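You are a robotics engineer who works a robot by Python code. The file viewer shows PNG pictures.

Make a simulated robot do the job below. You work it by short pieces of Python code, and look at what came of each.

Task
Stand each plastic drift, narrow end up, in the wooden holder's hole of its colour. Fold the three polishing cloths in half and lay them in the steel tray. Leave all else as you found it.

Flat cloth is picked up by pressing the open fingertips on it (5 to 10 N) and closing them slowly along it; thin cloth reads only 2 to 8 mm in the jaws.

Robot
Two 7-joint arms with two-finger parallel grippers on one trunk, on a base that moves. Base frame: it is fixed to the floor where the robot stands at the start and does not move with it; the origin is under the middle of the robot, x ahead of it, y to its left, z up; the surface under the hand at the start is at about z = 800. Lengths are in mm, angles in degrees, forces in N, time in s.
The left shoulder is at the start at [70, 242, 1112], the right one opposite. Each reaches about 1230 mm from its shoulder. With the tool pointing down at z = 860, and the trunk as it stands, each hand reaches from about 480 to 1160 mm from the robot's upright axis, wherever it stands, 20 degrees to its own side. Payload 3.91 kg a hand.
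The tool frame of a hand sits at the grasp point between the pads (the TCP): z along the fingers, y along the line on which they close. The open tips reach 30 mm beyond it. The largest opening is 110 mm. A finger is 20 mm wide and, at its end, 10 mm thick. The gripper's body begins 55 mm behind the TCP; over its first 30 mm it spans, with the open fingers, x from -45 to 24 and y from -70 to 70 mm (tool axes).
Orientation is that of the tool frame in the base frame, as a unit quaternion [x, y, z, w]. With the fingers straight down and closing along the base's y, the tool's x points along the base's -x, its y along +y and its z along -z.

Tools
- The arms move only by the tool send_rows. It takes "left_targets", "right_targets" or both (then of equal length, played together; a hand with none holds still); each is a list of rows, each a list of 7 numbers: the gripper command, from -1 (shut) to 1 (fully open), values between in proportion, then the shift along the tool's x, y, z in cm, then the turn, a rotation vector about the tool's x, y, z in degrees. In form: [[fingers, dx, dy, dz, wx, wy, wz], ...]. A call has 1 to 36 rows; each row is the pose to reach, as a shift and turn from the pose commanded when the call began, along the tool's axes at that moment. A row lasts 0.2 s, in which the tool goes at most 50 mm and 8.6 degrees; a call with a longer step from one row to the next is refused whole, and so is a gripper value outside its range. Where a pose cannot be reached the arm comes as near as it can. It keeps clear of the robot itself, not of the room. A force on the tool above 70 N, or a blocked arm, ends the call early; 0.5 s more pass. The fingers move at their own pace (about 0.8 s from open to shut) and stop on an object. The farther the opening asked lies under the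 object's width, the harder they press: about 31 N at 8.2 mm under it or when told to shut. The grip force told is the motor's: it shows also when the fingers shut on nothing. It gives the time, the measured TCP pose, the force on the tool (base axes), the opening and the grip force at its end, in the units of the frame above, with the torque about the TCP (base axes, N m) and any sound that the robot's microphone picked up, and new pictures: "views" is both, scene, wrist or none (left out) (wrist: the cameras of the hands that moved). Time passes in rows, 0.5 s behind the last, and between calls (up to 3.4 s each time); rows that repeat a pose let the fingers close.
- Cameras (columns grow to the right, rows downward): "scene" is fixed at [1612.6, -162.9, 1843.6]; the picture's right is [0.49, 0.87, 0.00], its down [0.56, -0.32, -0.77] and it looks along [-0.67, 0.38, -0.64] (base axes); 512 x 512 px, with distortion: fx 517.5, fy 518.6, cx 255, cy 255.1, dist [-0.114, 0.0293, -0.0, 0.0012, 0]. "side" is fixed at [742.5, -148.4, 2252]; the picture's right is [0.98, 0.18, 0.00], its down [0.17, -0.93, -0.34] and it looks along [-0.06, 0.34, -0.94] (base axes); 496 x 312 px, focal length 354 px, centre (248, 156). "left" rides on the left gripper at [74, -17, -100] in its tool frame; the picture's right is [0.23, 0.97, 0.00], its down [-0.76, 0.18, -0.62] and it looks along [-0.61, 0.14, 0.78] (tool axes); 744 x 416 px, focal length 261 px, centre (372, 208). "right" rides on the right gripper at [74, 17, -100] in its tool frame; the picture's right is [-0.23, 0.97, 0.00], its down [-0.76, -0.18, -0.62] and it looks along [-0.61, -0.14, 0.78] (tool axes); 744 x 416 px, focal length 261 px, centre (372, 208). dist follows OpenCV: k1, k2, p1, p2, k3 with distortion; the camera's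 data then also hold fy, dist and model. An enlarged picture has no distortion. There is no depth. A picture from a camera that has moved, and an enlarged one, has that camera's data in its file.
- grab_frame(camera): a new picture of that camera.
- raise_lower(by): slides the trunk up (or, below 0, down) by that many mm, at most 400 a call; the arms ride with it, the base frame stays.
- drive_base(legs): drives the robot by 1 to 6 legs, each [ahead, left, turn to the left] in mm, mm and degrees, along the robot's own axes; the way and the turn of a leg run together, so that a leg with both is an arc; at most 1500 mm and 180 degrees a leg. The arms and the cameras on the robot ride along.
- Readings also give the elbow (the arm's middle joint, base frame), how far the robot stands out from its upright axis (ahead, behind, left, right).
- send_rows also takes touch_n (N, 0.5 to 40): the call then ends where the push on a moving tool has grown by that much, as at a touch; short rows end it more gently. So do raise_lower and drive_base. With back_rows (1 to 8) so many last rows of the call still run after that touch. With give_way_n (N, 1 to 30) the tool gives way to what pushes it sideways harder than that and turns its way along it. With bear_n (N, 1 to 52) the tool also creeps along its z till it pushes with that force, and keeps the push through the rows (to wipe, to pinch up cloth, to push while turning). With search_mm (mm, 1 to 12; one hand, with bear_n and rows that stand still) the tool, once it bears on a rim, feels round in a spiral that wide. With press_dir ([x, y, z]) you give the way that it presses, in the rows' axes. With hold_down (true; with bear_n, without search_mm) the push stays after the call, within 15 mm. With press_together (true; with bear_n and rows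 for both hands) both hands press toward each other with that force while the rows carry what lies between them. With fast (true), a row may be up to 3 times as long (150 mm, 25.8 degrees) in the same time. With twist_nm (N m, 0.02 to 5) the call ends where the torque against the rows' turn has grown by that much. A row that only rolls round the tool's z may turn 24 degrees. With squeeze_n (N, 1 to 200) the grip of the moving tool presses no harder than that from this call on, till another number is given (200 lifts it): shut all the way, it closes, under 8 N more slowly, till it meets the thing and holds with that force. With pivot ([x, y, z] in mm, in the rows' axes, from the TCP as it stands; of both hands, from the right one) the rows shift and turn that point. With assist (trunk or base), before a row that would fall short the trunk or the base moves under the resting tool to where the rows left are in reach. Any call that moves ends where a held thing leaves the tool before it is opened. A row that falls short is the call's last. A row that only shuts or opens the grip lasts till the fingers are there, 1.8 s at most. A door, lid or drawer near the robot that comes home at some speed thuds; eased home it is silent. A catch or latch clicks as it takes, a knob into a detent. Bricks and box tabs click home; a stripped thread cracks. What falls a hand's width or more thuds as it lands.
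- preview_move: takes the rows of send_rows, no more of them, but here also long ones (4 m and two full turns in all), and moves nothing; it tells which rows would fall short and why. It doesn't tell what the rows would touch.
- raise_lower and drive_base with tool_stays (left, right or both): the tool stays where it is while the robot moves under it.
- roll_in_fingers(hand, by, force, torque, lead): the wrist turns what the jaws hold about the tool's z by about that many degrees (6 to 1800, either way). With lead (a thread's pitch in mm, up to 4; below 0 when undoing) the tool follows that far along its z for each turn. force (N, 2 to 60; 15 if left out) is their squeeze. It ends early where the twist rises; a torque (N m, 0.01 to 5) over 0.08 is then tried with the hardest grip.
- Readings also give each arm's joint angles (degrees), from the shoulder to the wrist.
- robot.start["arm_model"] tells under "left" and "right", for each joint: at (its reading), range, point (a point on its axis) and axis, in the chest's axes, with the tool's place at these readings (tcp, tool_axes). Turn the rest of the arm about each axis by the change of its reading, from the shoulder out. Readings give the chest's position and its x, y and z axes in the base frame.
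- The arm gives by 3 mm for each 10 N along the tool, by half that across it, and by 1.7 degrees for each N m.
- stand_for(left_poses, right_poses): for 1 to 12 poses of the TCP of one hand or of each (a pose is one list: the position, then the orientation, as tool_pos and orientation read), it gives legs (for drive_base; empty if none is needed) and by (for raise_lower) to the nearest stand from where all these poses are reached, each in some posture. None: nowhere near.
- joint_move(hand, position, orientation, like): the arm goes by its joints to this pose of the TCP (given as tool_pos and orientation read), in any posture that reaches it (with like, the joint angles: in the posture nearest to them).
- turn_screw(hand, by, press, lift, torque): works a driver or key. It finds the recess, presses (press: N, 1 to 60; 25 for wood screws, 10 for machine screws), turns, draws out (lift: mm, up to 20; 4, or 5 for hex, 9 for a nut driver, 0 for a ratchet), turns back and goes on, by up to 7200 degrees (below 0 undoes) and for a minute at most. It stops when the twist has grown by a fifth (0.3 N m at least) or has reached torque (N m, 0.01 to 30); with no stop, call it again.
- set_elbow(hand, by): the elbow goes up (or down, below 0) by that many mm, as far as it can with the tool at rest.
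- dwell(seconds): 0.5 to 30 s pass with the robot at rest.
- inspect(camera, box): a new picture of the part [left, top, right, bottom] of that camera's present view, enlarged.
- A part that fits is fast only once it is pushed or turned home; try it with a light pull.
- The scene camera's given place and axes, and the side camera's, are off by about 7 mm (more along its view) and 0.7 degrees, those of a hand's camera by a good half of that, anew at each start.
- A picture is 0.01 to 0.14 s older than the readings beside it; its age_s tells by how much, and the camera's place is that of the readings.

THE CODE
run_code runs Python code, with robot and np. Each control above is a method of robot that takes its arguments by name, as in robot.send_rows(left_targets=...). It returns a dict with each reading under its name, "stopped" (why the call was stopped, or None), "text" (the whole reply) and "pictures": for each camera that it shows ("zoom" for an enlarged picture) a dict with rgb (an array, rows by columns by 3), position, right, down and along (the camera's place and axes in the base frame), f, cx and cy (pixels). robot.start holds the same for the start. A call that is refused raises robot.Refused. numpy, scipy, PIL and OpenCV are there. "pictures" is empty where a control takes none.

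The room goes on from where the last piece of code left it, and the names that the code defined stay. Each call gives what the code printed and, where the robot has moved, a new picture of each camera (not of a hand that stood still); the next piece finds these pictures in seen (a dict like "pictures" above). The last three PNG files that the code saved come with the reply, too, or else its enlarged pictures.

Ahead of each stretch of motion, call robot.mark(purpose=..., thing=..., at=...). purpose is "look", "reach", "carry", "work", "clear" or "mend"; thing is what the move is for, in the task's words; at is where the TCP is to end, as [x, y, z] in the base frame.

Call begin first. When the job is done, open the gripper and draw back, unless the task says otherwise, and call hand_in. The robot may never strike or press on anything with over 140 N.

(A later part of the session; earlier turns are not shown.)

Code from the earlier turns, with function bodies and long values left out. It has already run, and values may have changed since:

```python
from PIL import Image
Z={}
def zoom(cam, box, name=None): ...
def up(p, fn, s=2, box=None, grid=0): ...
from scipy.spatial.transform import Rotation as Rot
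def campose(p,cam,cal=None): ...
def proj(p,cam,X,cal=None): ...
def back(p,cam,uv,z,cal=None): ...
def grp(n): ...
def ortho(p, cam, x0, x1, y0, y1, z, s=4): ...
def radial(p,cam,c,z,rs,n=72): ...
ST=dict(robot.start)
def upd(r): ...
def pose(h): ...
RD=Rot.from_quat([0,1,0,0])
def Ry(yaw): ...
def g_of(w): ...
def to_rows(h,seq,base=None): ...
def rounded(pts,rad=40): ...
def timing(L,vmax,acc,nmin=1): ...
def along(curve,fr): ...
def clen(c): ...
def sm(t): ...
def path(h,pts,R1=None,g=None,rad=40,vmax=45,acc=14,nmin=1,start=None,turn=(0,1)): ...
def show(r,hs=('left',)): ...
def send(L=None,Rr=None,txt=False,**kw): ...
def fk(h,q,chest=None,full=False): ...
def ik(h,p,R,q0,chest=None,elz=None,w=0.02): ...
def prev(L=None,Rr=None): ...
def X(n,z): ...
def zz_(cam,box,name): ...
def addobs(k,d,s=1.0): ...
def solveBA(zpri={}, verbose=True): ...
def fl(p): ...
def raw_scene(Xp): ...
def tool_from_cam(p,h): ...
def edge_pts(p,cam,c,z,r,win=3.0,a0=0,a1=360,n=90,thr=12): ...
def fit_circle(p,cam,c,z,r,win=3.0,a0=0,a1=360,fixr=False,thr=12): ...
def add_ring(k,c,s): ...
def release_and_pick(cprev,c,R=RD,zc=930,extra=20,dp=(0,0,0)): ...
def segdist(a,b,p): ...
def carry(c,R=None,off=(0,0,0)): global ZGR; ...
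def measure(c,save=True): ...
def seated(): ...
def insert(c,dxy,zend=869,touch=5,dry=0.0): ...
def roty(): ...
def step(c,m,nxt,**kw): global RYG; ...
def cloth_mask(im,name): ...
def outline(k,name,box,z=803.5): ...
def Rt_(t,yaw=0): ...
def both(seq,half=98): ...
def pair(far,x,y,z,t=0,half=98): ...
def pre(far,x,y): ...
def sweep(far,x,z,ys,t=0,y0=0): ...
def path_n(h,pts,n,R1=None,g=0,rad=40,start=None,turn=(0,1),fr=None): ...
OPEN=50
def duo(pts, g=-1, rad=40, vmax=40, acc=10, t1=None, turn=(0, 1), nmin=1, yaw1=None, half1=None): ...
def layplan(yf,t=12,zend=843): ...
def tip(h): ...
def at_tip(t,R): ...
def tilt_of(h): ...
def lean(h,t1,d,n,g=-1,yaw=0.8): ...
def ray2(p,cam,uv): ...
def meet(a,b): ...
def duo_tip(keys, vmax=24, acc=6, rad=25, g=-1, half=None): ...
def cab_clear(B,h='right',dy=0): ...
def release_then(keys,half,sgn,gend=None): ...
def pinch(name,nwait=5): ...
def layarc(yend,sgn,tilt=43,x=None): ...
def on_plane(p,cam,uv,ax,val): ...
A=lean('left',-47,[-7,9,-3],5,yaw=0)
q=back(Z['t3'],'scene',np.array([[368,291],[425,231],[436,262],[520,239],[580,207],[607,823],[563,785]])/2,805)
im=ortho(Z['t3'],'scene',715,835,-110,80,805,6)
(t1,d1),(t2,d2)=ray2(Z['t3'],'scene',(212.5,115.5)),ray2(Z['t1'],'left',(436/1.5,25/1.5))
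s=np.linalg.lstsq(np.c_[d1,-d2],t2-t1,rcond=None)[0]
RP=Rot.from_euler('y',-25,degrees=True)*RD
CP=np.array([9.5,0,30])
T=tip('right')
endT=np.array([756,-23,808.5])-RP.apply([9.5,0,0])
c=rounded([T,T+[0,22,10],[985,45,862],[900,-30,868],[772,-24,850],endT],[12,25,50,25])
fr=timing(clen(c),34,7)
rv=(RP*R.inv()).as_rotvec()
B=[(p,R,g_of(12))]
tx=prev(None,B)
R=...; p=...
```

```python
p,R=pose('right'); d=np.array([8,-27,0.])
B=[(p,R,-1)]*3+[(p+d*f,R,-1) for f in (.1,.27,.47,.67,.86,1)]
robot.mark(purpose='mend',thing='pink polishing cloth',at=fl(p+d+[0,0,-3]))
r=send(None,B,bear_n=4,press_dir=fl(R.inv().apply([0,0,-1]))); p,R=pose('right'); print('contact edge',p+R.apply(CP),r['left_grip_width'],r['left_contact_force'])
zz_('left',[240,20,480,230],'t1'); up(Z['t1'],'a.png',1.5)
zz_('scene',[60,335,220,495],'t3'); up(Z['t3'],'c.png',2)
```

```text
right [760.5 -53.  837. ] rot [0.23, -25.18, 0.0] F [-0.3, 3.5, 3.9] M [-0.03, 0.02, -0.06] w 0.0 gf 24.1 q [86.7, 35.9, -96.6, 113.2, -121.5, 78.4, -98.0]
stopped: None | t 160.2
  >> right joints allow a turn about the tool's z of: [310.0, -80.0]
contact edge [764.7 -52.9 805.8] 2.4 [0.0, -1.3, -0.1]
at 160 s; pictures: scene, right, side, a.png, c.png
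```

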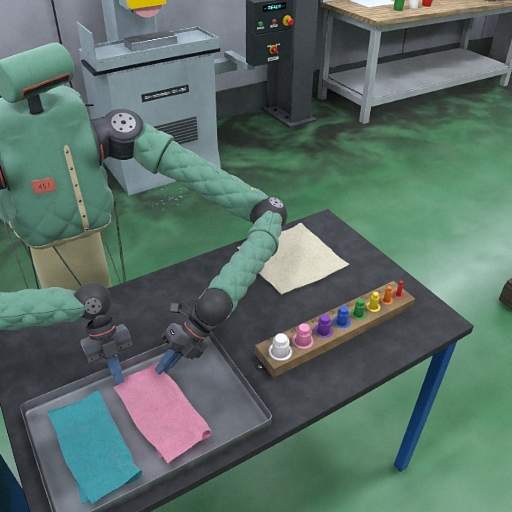

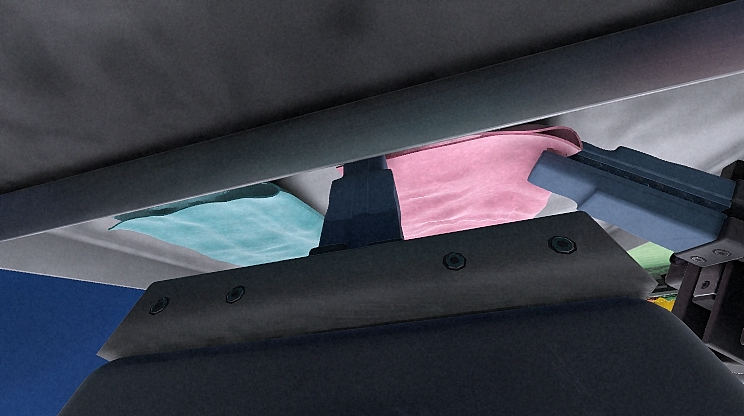

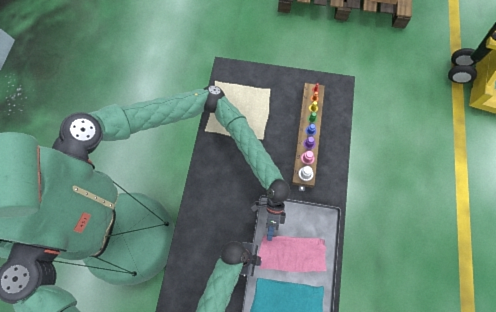

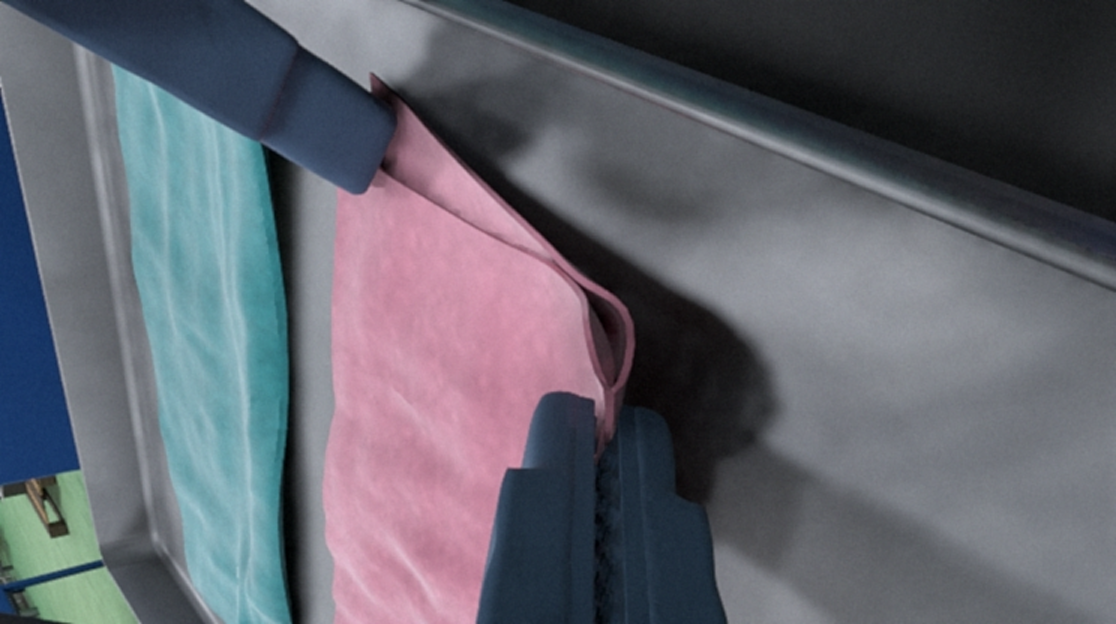

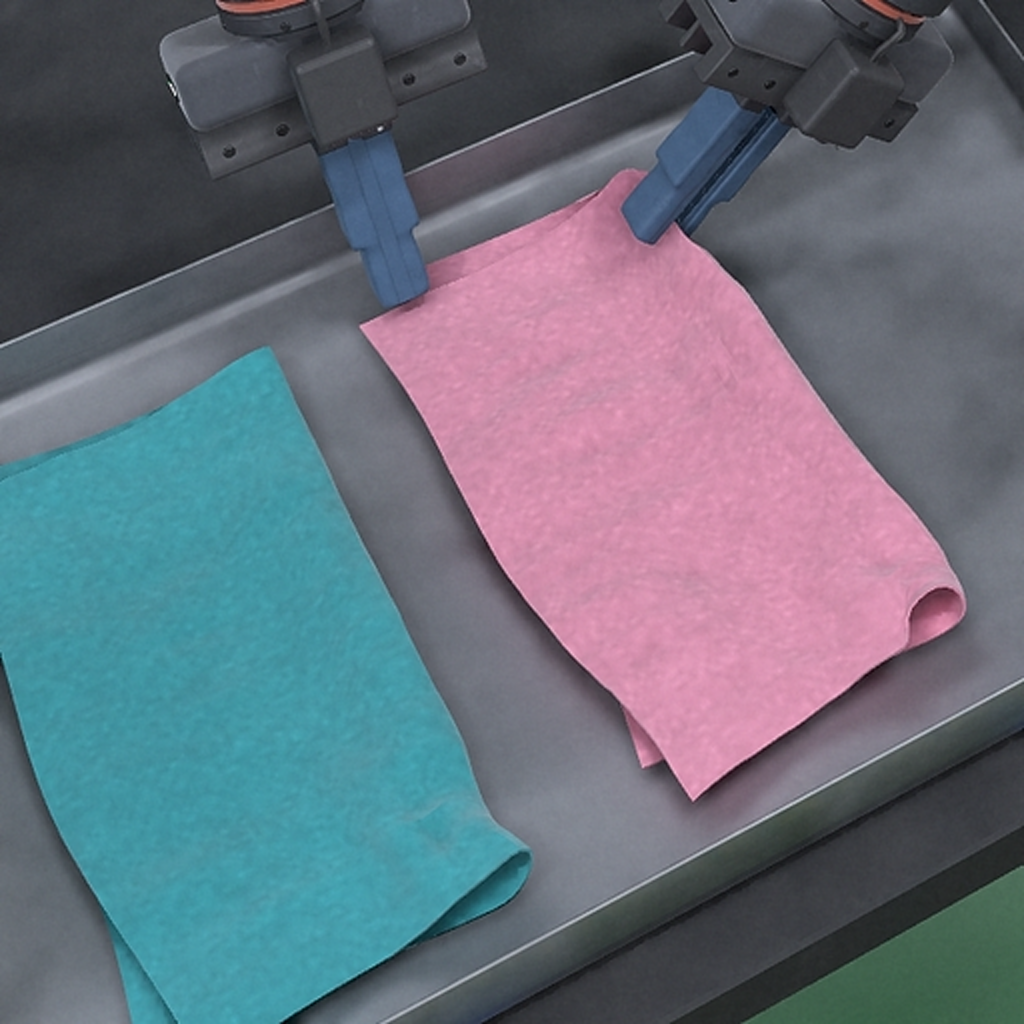

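```python
p,R=pose('left'); T=tip('left'); sh=R.apply([0,-4,0])
c=rounded([T+sh,T+sh+[0,24,10],[780,130,880],[690,210,900]],[12,50]); fr=timing(clen(c),38,8); rv=(RD*R.inv()).as_rotvec()
A=[(p,R,g_of(12)),(p+sh,R,g_of(20))]
for q_,f in zip(along(c,fr),fr):
    Rq=Rot.from_rotvec(rv*np.clip((f-.08)/.92,0,1))*R; A.append((at_tip(q_,Rq),Rq,g_of(20) if f<.3 else g_of(OPEN)))
st=[np.degrees((a[1].inv()*b[1]).magnitude()) for a,b in zip(A,A[1:])]; print(len(A),max(st))
if max(st)>8.4:
    fr=timing(clen(c),32,8); A=A[:2]
    for q_,f in zip(along(c,fr),fr):
        Rq=Rot.from_rotvec(rv*np.clip((f-.08)/.92,0,1))*R; A.append((at_tip(q_,Rq),Rq,g_of(20) if f<.3 else g_of(OPEN)))
robot.mark(purpose='clear',thing='pink polishing cloth',at=fl(A[-1][0]))
r=send(A,None); print(r['right_contact_force'])
zz_('scene',[60,335,220,495],'t3'); im=ortho(Z['t3'],'scene',725,1075,-140,130,806,3); Image.fromarray(im).save('c.png')
```

```text
13 7.794974971982825
left [691.2 209.6 930.4] rot [0.0, 0.11, -0.23] F [0.1, -0.2, 0.2] M [0.02, 0.02, 0.02] w 50.0 gf 0.0 q [79.7, 50.7, -75.3, 116.4, 86.7, -98.8, 64.3]
stopped: None | t 164.1
  >> left joints allow a turn about the tool's z of: [230.0, -110.0]
[0.3, 0.6, 5.4]
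at 164 s; pictures: scene, left, side, c.png
```

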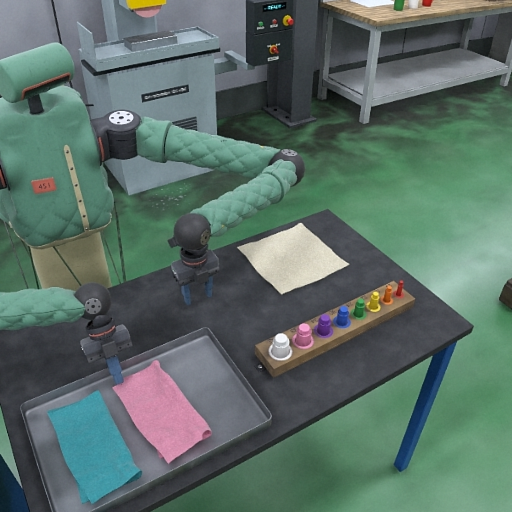

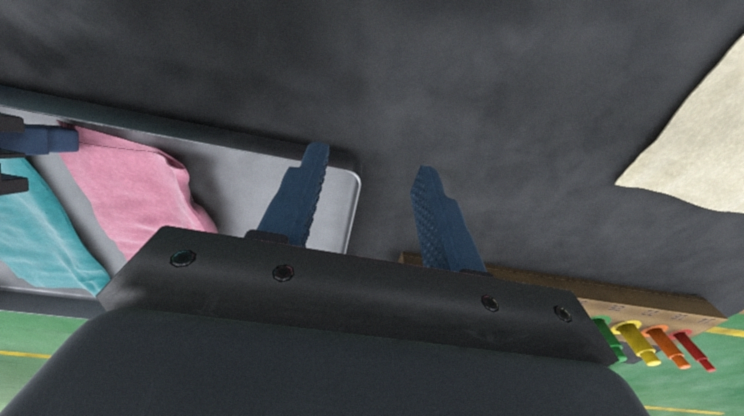

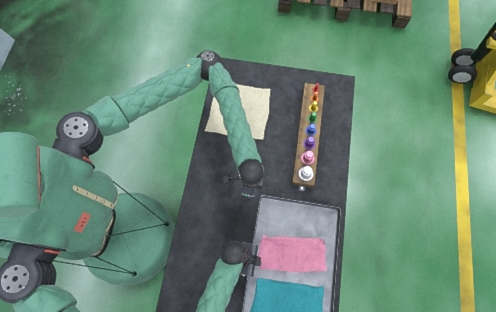

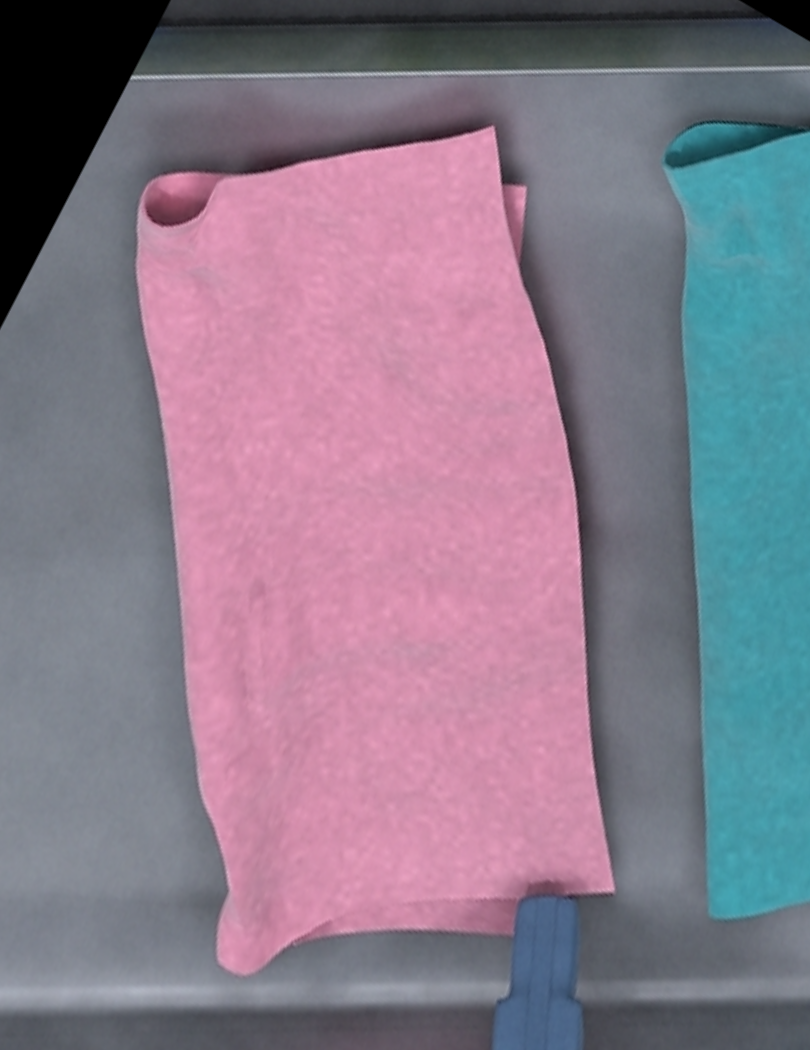

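```python
p,R=pose('right'); T=tip('right'); R1=Rt_(0,5.5); endT=np.array([915,-28,813.])
c=rounded([T,T+[0,0,34],[915,-28,845],endT],[22,22]); fr=timing(clen(c),32,8); rv=(R1*R.inv()).as_rotvec(); B=[]
for q_,f in zip(along(c,fr),fr):
    Rq=Rot.from_rotvec(rv*np.clip((f-.1)/.75,0,1))*R; B.append((at_tip(q_,Rq),Rq,-1))
tx=prev(None,B); cc=cab_clear(B); print(len(B),tx[:100],cc)
if 'every row' in tx and cc[0][0]>25:
    robot.mark(purpose='mend',thing='pink polishing cloth',at=fl(B[-1][0]+[0,-32,-5]))
    r=send(None,B); p,R=pose('right'); print(tip('right'))
    B=[(p,R,-1)]*4+[(p+np.array([3,-32,0])*f,Rot.from_euler('z',-5.5*f,degrees=True)*R,-1) for f in (.1,.27,.47,.67,.86,1)]
    r=send(None,B,bear_n=4); print(tip('right'),ST['right_elbow'])
    zz_('scene',[60,335,220,495],'t3'); im=ortho(Z['t3'],'scene',725,1075,-140,130,806,3); Image.fromarray(im).save('c.png')
```

```text
10 every row is in reach ((48, array([761., -53., 842.]), array([ 534., -528., 1077.])), array([ 588.7, -406.1, 1068.1]))
right [914.7 -26.6 840.6] rot [-0.11, 0.11, 5.62] F [-0.1, 0.3, 0.3] M [-0.03, -0.01, 0.0] w 0.0 gf 23.9 q [86.6, 22.1, -92.1, 76.4, -92.8, 85.7, -131.1]
stopped: None | t 166.5
  >> right joints allow a turn about the tool's z of: [300.0, -40.0]
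[914.6 -26.7 810.6]
right [917.2 -58.4 836.6] rot [-0.23, 0.11, 0.34] F [0.1, 1.1, 4.2] M [-0.02, 0.0, -0.01] w 0.0 gf 24.4 q [86.2, 24.5, -92.0, 77.2, -93.0, 85.5, -127.5]
stopped: None | t 169.0
  >> right joints allow a turn about the tool's z of: [300.0, -40.0]
[917.1 -58.5 806.6] [576.0, -433.0, 1075.0]
at 169 s; pictures: scene, right, side, c.png
```

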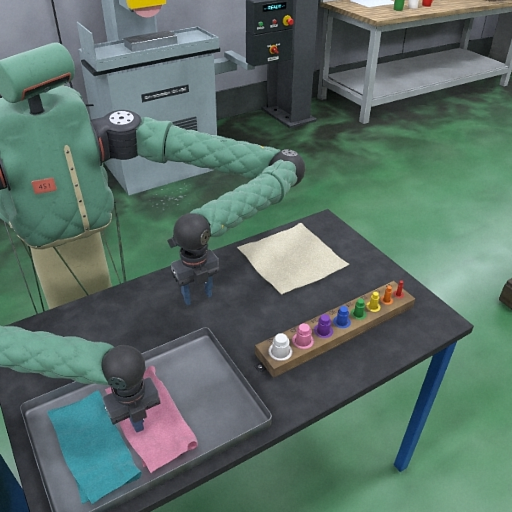

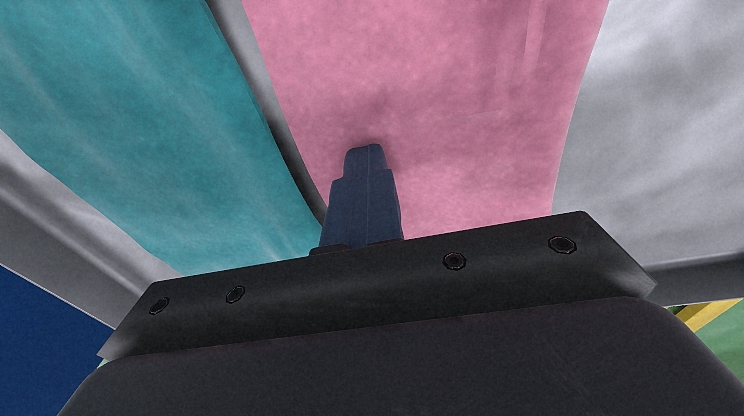

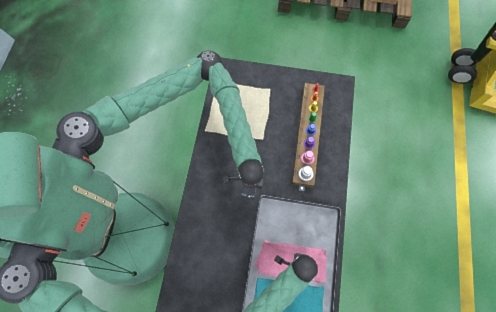

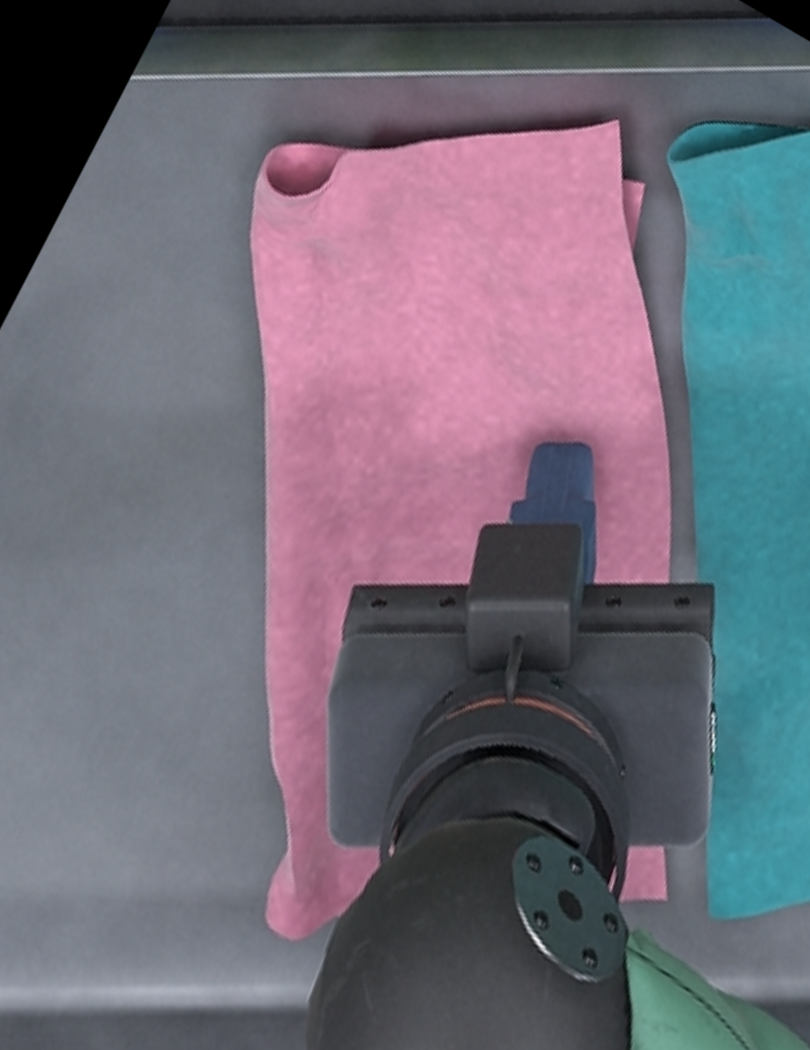

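```python
RW=Rt_(0,1.3); nearW=np.array([466.5,592.2]); farW=np.array([683.5,597.1]); DY=150
pr,Rr_=pose('right'); pl,Rl=pose('left')
B=path('right',[[pr[0],pr[1],900],[690,330,905],[farW[0],farW[1]-DY,895]],RW,lambda f: -1 if f<.15 else g_of(OPEN),rad=[35,60],vmax=45,acc=10)
nA=11; A=path_n('left',[[490,380,915],[nearW[0],nearW[1]-DY,895]],nA,RW,g_of(OPEN),rad=60); A+= [A[-1]]*(len(B)-nA)
tx=prev(A,B); print(len(B),tx[:250],cab_clear(B))
if 'every row' in tx:
    robot.mark(purpose='reach',thing='white polishing cloth',at=fl([nearW[0],nearW[1],837]))
    r=send(A,B)
    if not r['stopped']:
        r=upd(robot.drive_base(legs=[[0,DY,0]])); show(r,('left','right')); print(r['robot x, y, heading'],ST['left_elbow'],ST['right_elbow'])
zz_('scene',[40,335,220,512],'t3'); im=ortho(Z['t3'],'scene',725,1075,-270,130,806,2.5); Image.fromarray(im).save('c.png')
```

```text
18 every row is in reach ((58, array([917., -58., 844.]), array([ 583., -428., 1073.])), array([ 576.1,  -41.8, 1094.4]))
left [466.7 442.6 894.5] rot [0.0, 0.11, 1.15] F [0.0, -0.2, 0.3] M [0.02, 0.01, 0.02] w 50.0 gf 0.1 q [70.4, 90.8, -73.3, 139.1, 87.5, -87.9, 49.6]
right [684.  447.  895.3] rot [0.23, 0.23, 1.26] F [-0.1, 0.0, 0.0] M [0.0, -0.03, 0.0] w 50.0 gf 0.0 q [88.7, -16.7, -90.4, 66.1, -91.3, 88.9, -98.5]
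stopped: None | t 173.0
  >> left joints allow a turn about the tool's z of: [220.0, -120.0] / right joints allow a turn about the tool's z of: [270.0, -70.0]
left [467.1 594.8 894. ] rot [-0.11, 0.11, 1.15] F [0.1, 0.1, 0.1] M [-0.03, 0.03, 0.02] w 50.0 gf 0.0 q [70.4, 90.9, -73.4, 139.1, 87.5, -87.9, 49.6]
right [684.2 599.  894.8] rot [0.23, 0.23, 1.26] F [-0.2, 0.4, 0.3] M [-0.04, -0.04, -0.01] w 50.0 gf 0.0 q [88.7, -16.8, -90.4, 66.1, -91.3, 88.9, -98.5]
stopped: None | t 175.2
[-2.1, 153.2, 0.1] [100.0, 935.0, 1111.0] [577.0, 100.0, 1099.0]
at 175 s; pictures: scene, right, left, side, c.png
```

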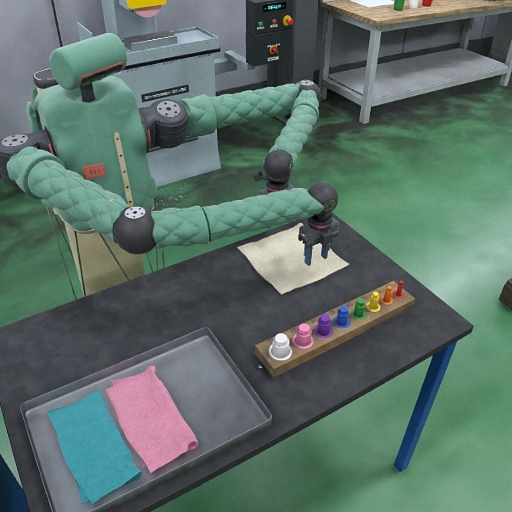

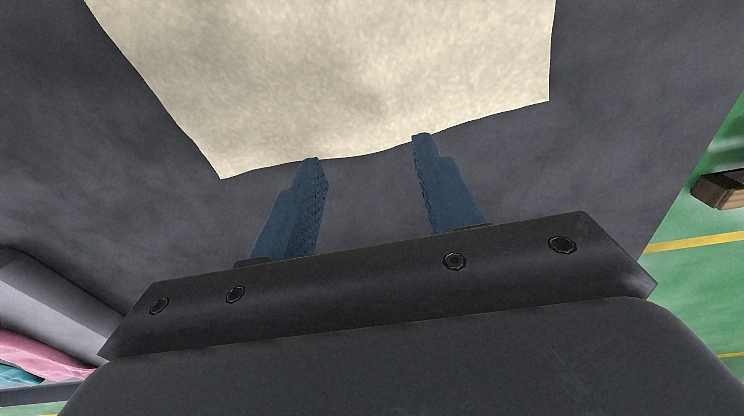

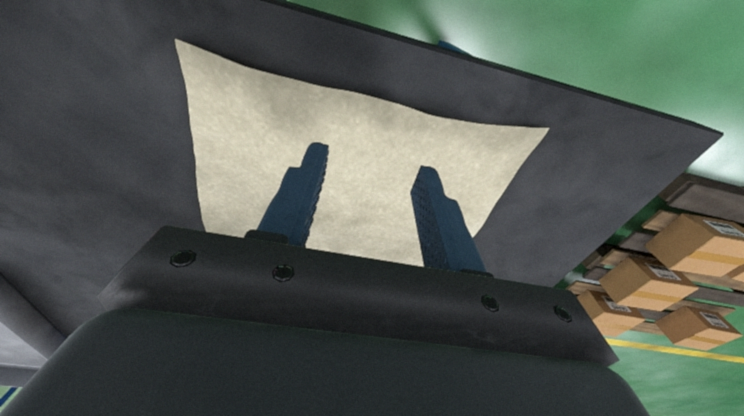

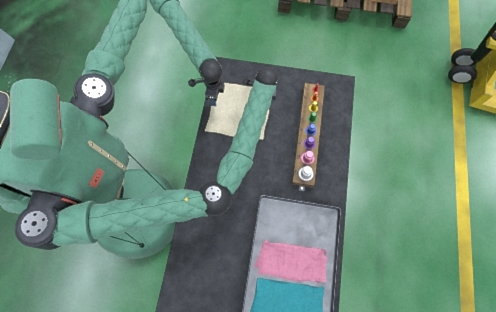

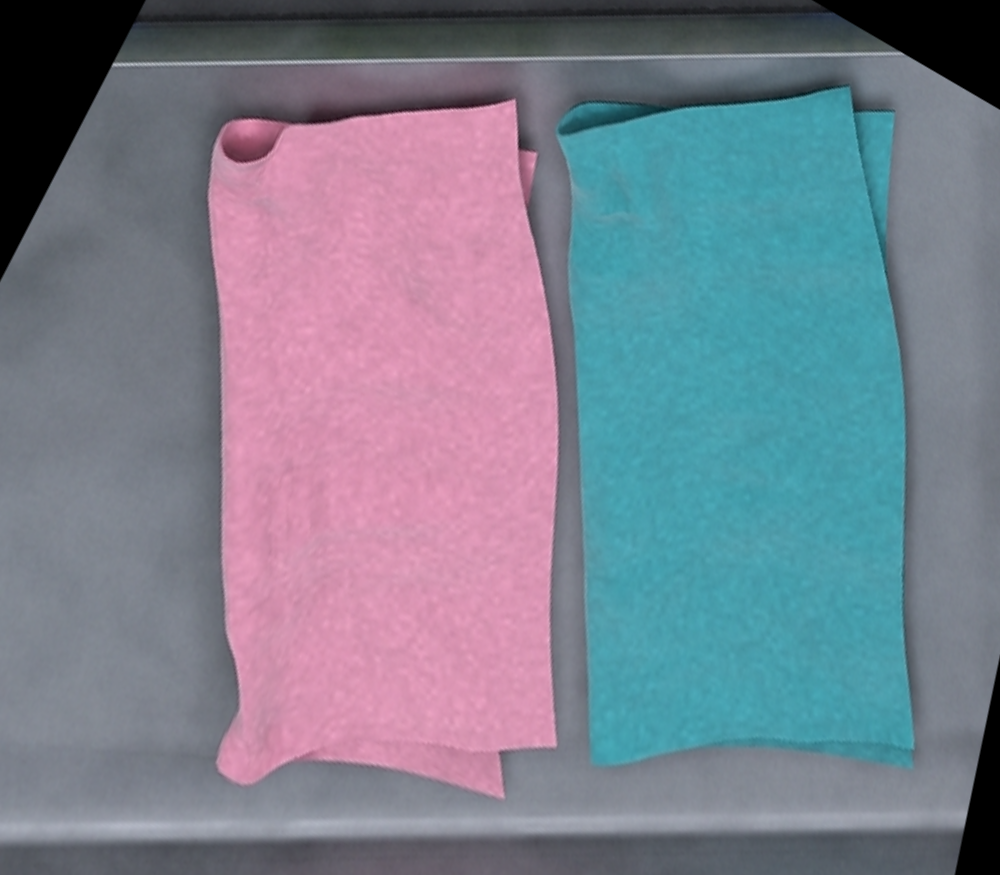

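```python
n0=back(seen['left'],'left',np.array([[175,38.5],[549,128],[365,95]]),803); f0=back(seen['right'],'right',np.array([[220.5,179],[549,100.5],[365,154]]),803)
print('near',n0,n0[:2].mean(0),'far',f0,f0[:2].mean(0))
def seq_from(keys,half=108):
    A=[];B=[]
    for x,y,z,t,yw in keys:
        R=Rt_(t,yw); d=np.array([np.cos(np.radians(yw)),np.sin(np.radians(yw)),0])*half
        A.append((at_tip(np.array([x,y,z])-d,R),R,-1)); B.append((at_tip(np.array([x,y,z])+d,R),R,-1))
    return A,B
K=[(575,595,802,0,1.3),(575,595,900,0,1.3),(575,595,972,0,1.3),(600,450,975,0,1),(680,280,975,0,1),(800,240,975,4,.8),(902,232,965,8,.8),(902,190,925,14,.8),(902,130,868,27,.8),(902,66,817,38,.8),(902,44,827,38,.8),(860,40,920,10,0)]
A,B=seq_from(K); print(prev(A,B)[:400]); 
ST['chest position'],cab_clear(B),cab_clear(A,'left')
print(ST['chest position'],cab_clear(B[:10]),cab_clear(A[:10],'left')[1])
```

```text
near [[441.6 461.5 803. ]
 [432.5 722.  803. ]
 [444.3 583.2 803. ]] [437.1 591.7 803. ] far [[705.5 464.5 803. ]
 [696.7 727.5 803. ]
 [709.2 590.8 803. ]] [701.1 596.  803. ]
every row is in reach
[8.5, 159.7, 1109.8] ((78, array([1010.,   49.,  841.]), array([ 559., -282.,  982.])), array([ 559.3, -281.7,  981.6])) [ 612.4  384.5 1087.7]
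at 175 s; pictures: scene, side
```

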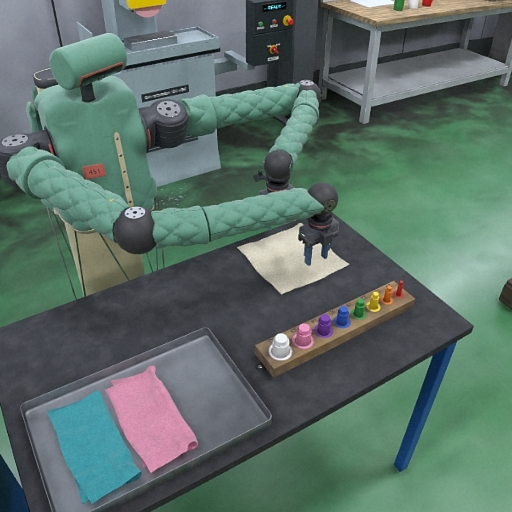

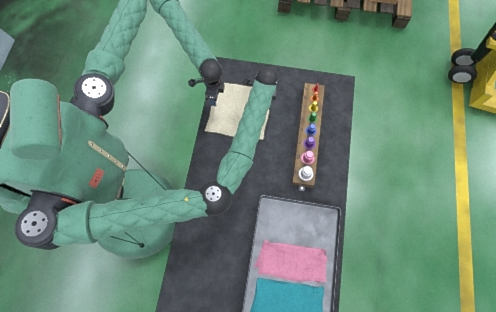

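```python
A=path_n('left',[[466.5,592,836.5]],5,RW,g_of(OPEN)); B=path_n('right',[[685.5,595.7,836.5]],5,RW,g_of(OPEN))
robot.mark(purpose='reach',thing='white polishing cloth',at=fl(A[-1][0]))
r=send(A,B)
pl,_=pose('left'); robot.mark(purpose='work',thing='white polishing cloth',at=fl([pl[0],pl[1],831.5]))
rows=[[g_of(OPEN),0,0,0,0,0,0]]*5+[[-1,0,0,0,0,0,0]]
r=upd(robot.send_rows(left_targets=rows,right_targets=rows,bear_n=8,squeeze_n=31)); show(r,('left','right'))
zz_('left',[270,90,490,260],'t1'); zz_('right',[260,90,480,260],'t2'); up(Z['t1'],'a.png',1.5); up(Z['t2'],'b.png',1.5)
zz_('scene',[270,215,360,305],'t3'); up(Z['t3'],'c.png',2)
```

```text
left [466.1 591.4 836.6] rot [0.0, 0.11, 1.15] F [-0.1, 0.1, 0.5] M [-0.03, 0.01, 0.02] w 50.0 gf 0.0 q [65.4, 90.0, -76.6, 138.5, 81.1, -82.7, 50.4]
right [685.1 594.7 836.5] rot [-0.11, -0.11, 1.15] F [-0.2, 0.2, 0.3] M [-0.02, -0.03, 0.0] w 50.0 gf 0.1 q [85.6, -16.7, -93.4, 65.8, -93.5, 85.9, -98.6]
stopped: None | t 176.5
  >> left joints allow a turn about the tool's z of: [220.0, -120.0] / right joints allow a turn about the tool's z of: [270.0, -70.0]
left [467.  591.3 831.3] rot [-0.11, 0.34, 1.15] F [-0.8, -0.5, 8.1] M [0.0, 0.07, 0.04] w 4.5 gf 3.2 q [64.8, 89.7, -76.7, 138.1, 80.8, -82.3, 50.3]
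right [683.9 595.3 831.9] rot [0.23, -0.34, 1.38] F [-2.4, 2.9, 8.2] M [0.04, -0.06, 0.0] w 2.4 gf 30.9 q [85.3, -16.7, -93.7, 65.7, -93.8, 85.3, -98.8]
stopped: None | t 182.7
at 183 s; pictures: scene, right, left, side, a.png, b.png, c.png
```

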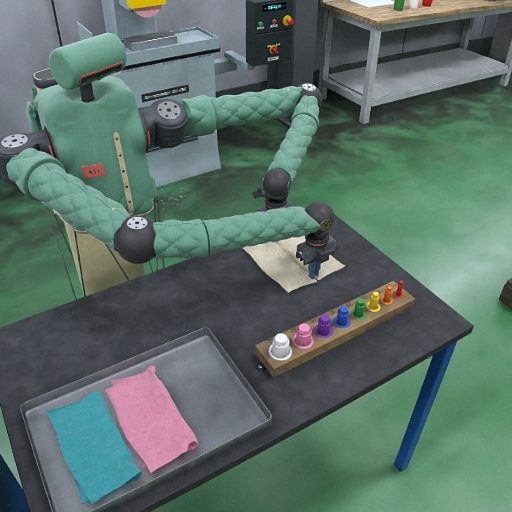

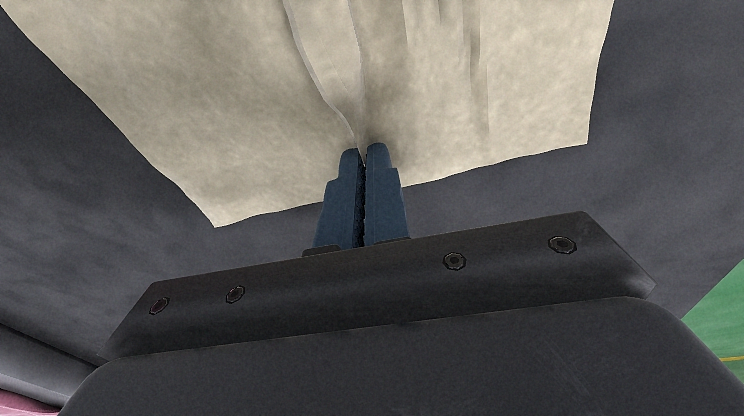

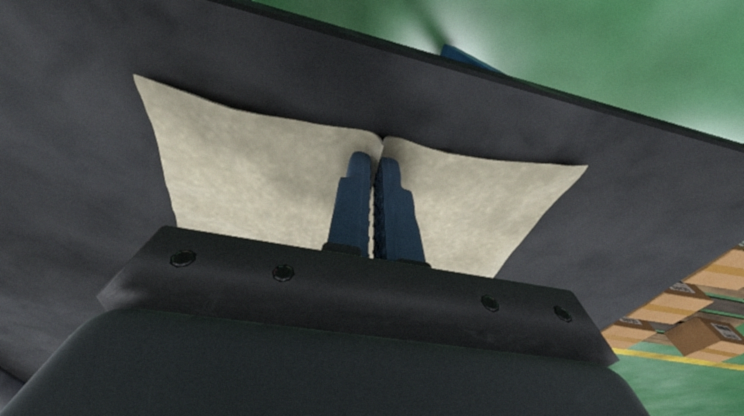

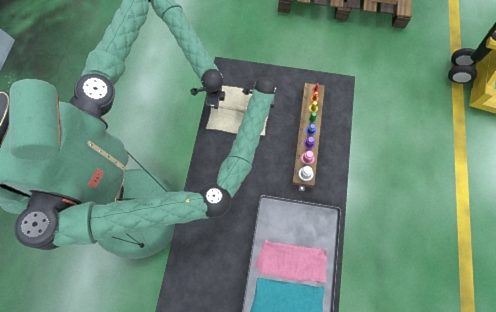

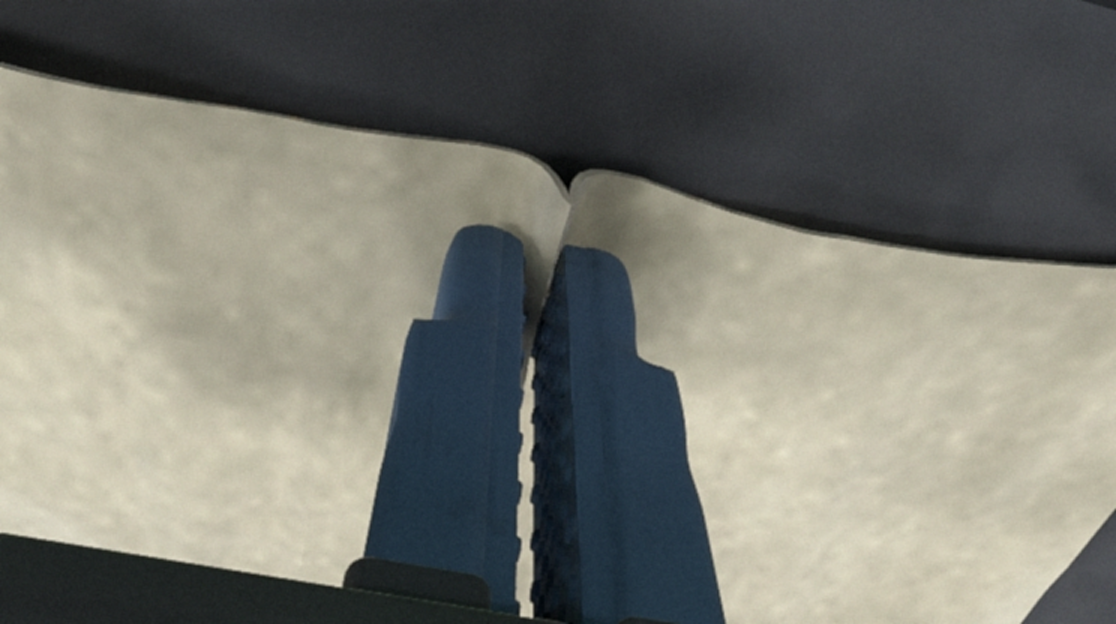

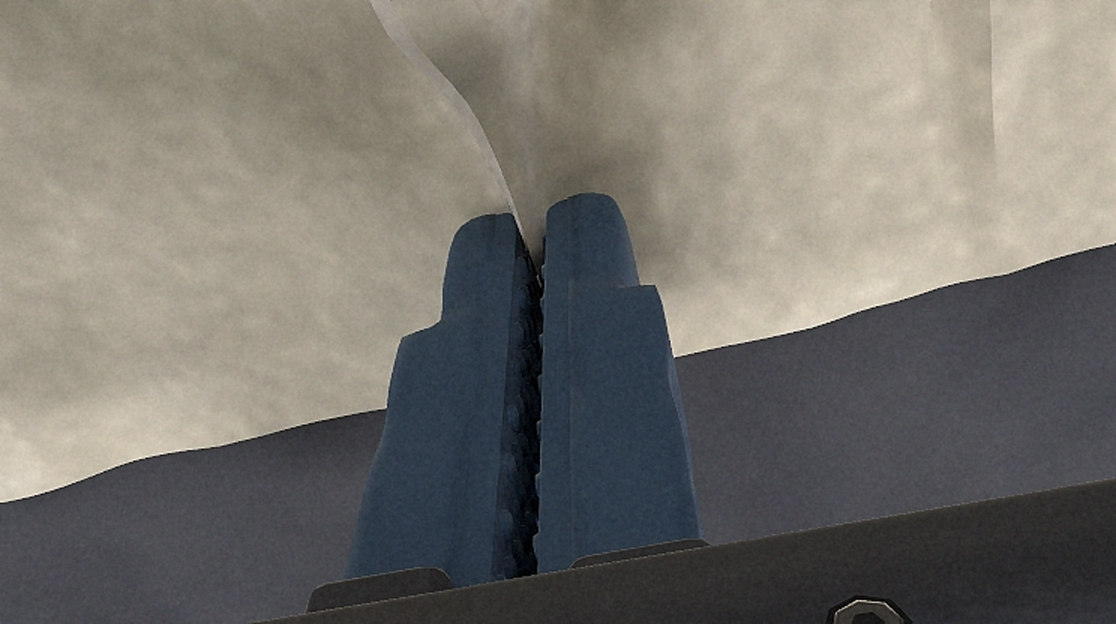

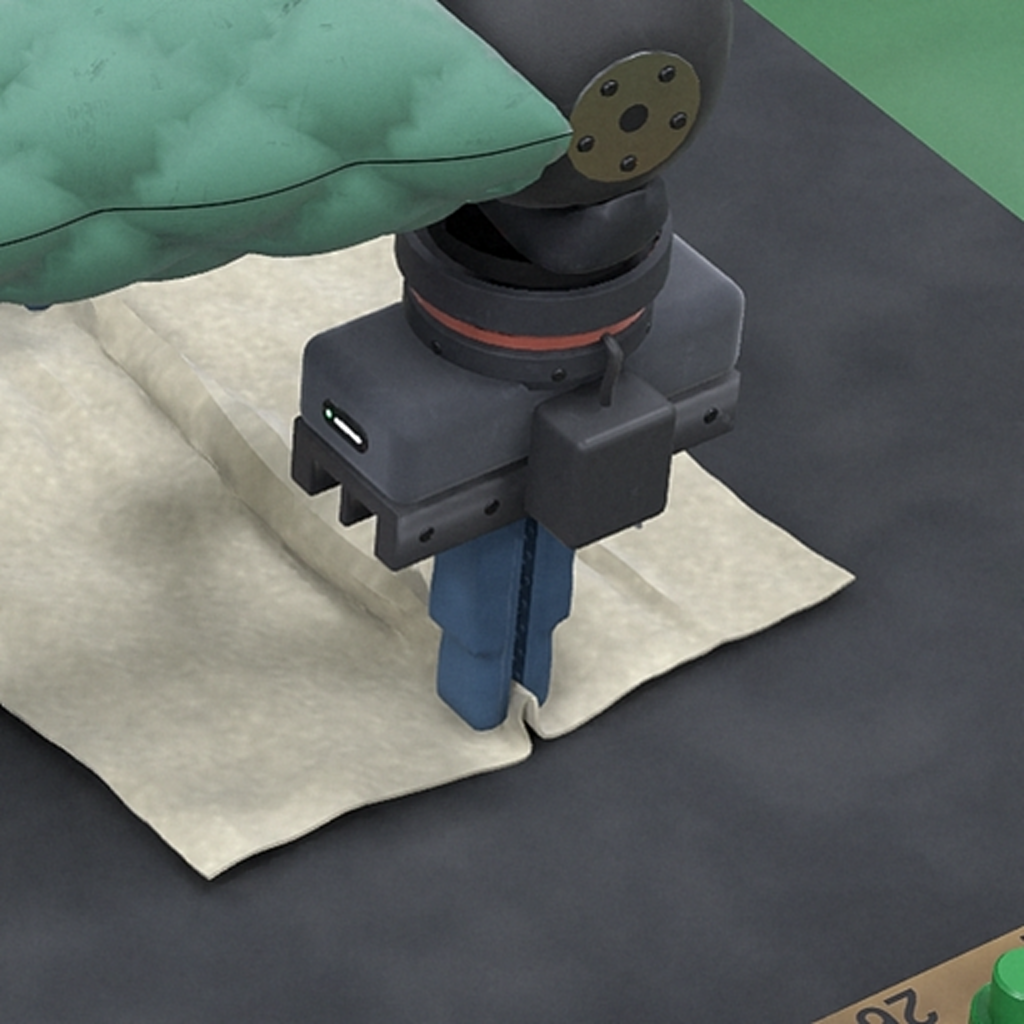

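```python
T0=(tip('left')+tip('right'))/2
A,B=duo_tip([(T0[0],T0[1],975,0,1.1),(690,262,975,0,1),(899,226,970,6,.8)],vmax=32,acc=5,rad=[40,70])
tx=prev(A,B); print(len(A),tx[:200]); print([ ((a[0]+b[0])/2).round().tolist() for a,b in zip(A,B)][12:])
if 'every row' in tx:
    robot.mark(purpose='carry',thing='white polishing cloth',at=fl(A[-1][0]))
    r=send(A,B); print(ST['left_elbow'],ST['right_elbow'],tip('left'),tip('right'))
    zz_('left',[300,30,450,180],'t1'); up(Z['t1'],'a.png',1.5)
    zz_('scene',[170,280,320,430],'t3'); up(Z['t3'],'c.png',2)
```

```text
29 every row is in reach
[[625.0, 451.0, 1005.0], [635.0, 422.0, 1005.0], [645.0, 392.0, 1005.0], [655.0, 363.0, 1005.0], [665.0, 334.0, 1005.0], [677.0, 305.0, 1005.0], [696.0, 281.0, 1005.0], [721.0, 262.0, 1004.0], [750.0, 251.0, 1004.0], [780.0, 245.0, 1003.0], [811.0, 239.0, 1002.0], [837.0, 234.0, 1001.0], [859.0, 230.0, 1001.0], [876.0, 227.0, 1000.0], [889.0, 225.0, 1000.0], [896.0, 223.0, 1000.0], [899.0, 223.0, 1000.0]]
left [790.6 222.  998.6] rot [5.96, -0.34, 1.03] F [0.5, -0.2, 0.1] M [-0.03, 0.01, 0.02] w 2.1 gf 31.1 q [93.7, 31.5, -85.5, 98.4, 90.8, -101.2, 68.0]
right [1009.7  223.8  997. ] rot [5.62, 0.0, 0.8] F [-0.6, 0.4, 0.3] M [-0.07, -0.02, 0.0] w 2.4 gf 30.9 q [93.1, 6.0, -84.4, 49.6, -87.8, 92.2, -137.0]
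stopped: None | t 189.0
  >> left joints allow a turn about the tool's z of: [230.0, -100.0] / right joints allow a turn about the tool's z of: [310.0, -30.0]
[550.0, 644.0, 1144.0] [610.0, -112.0, 1143.0] [790.8 225.1 968.8] [1009.7  226.7  967.1]
at 189 s; pictures: scene, right, left, side, a.png, c.png
```

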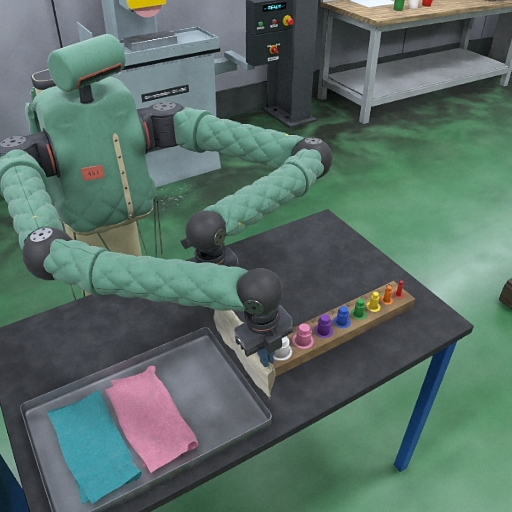

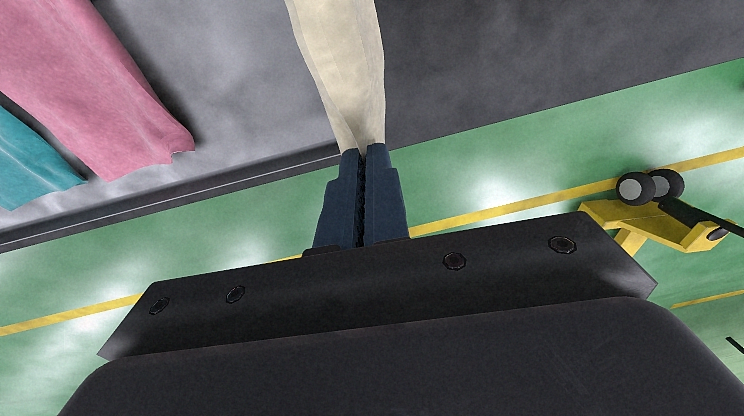

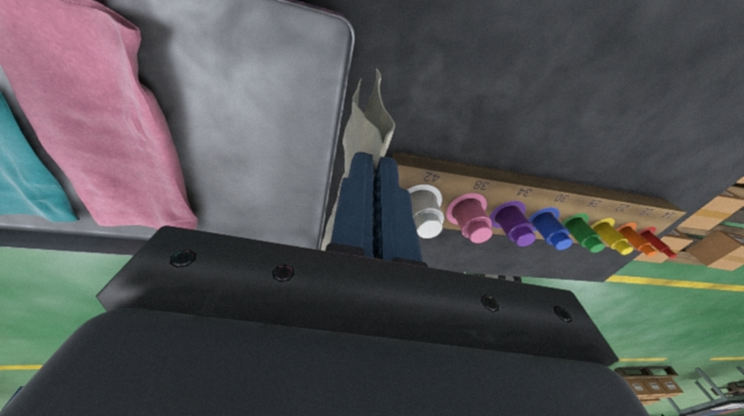

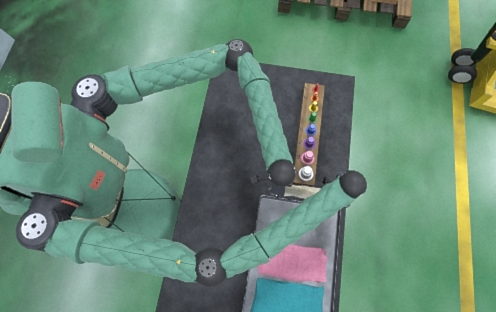

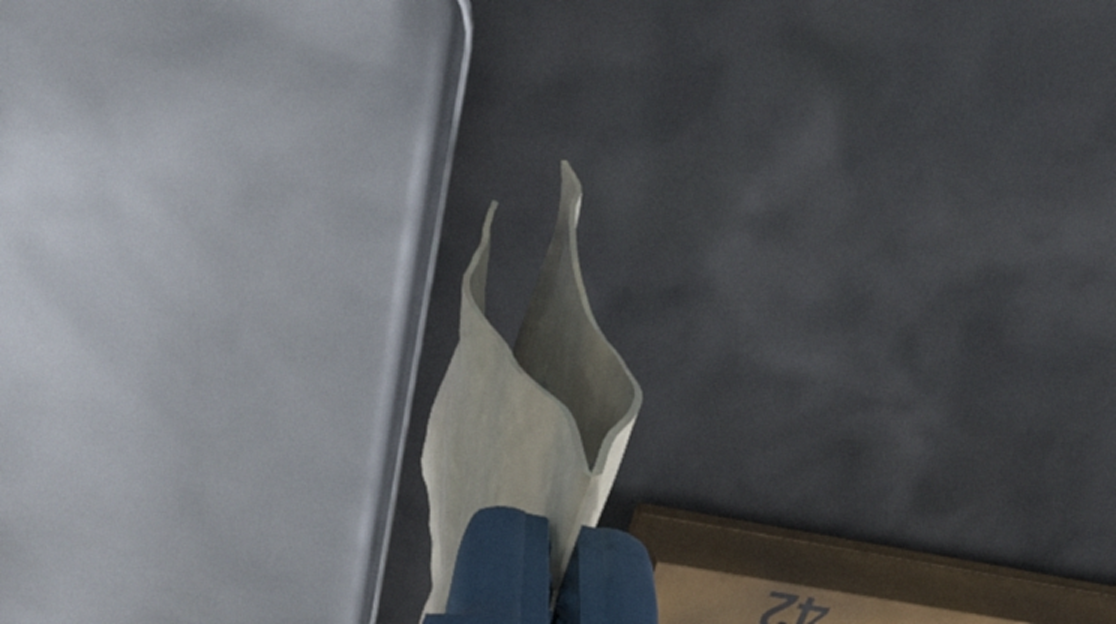

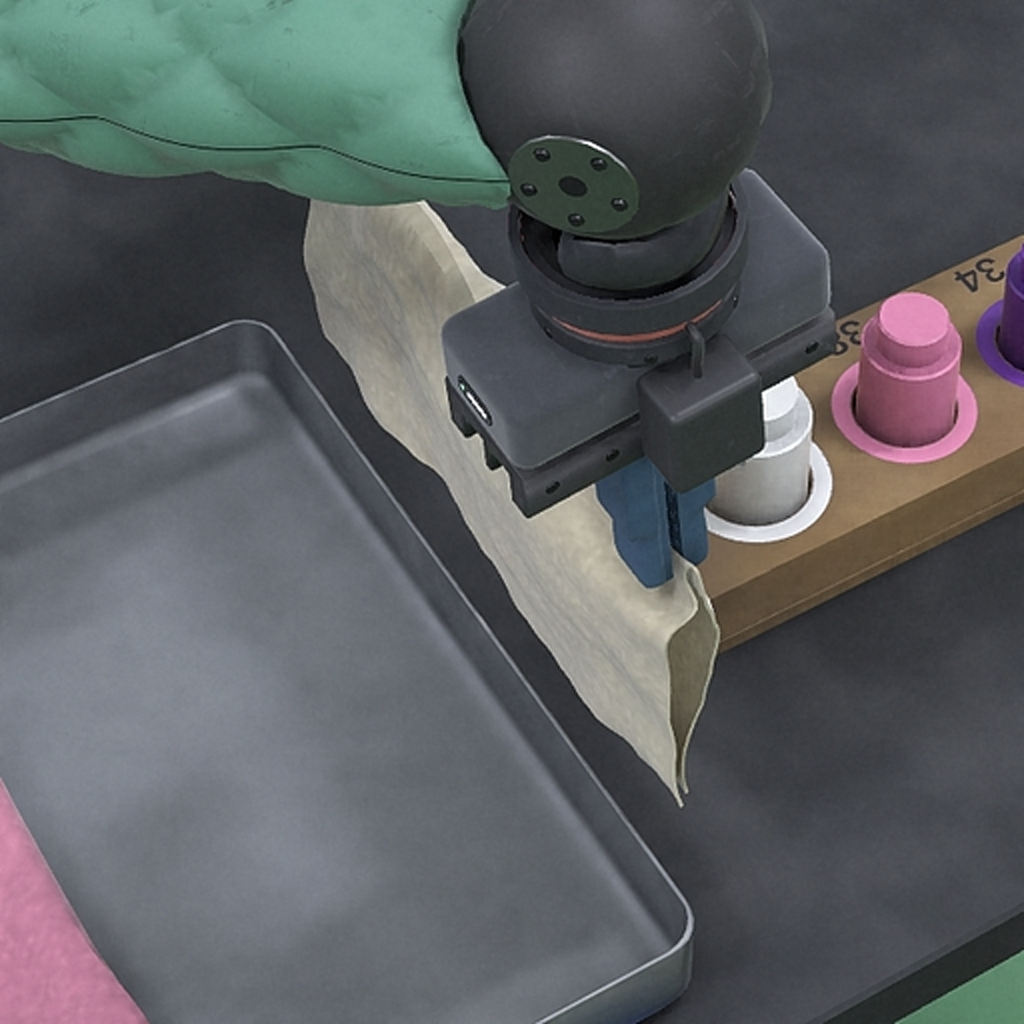

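```python
A,B=duo_tip([(900,213,942,9,.8),(900,140,878,23,.8),(900,66,818,38,.8)],vmax=18,acc=5,rad=[12,25])
tx=prev(A,B); cc=cab_clear(B); print(len(A),tx[:200],cc,cab_clear(A,'left')[1])
if 'every row' in tx and cc[0][0]>25:
    robot.mark(purpose='carry',thing='white polishing cloth',at=fl(A[-1][0]))
    r=send(A,B); print(ST['left_elbow'],ST['right_elbow'],tip('left'),tip('right'))
    zz_('left',[300,40,560,230],'t1'); up(Z['t1'],'a.png',1.5)
    zz_('scene',[125,315,285,475],'t3'); up(Z['t3'],'c.png',2)
```

```text
16 every row is in reach ((68, array([1010.,   49.,  842.]), array([ 563., -291.,  981.])), array([ 563.4, -291.3,  980.5])) [ 618.1  386.2 1096.9]
left [790.4  46.7 841.1] rot [38.17, 0.12, 0.58] F [-0.2, -0.8, -0.5] M [0.06, -0.04, 0.02] w 2.1 gf 30.4 q [98.8, 0.8, -114.6, 78.4, 93.4, -104.8, 74.5]
right [1008.    49.8  840.9] rot [38.07, 0.7, 0.7] F [0.2, 0.0, 0.4] M [-0.06, 0.02, 0.01] w 2.4 gf 30.9 q [74.2, 26.0, -70.6, 60.7, -75.3, 74.3, -153.0]
stopped: None | t 193.4
  >> left joints allow a turn about the tool's z of: [240.0, -100.0] / right joints allow a turn about the tool's z of: [350.0, -10.0]
[608.0, 367.0, 1177.0] [555.0, -297.0, 986.0] [790.2  65.2 817.5] [1007.5   68.3  817.3]
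at 194 s; pictures: scene, right, left, side, a.png, c.png
```

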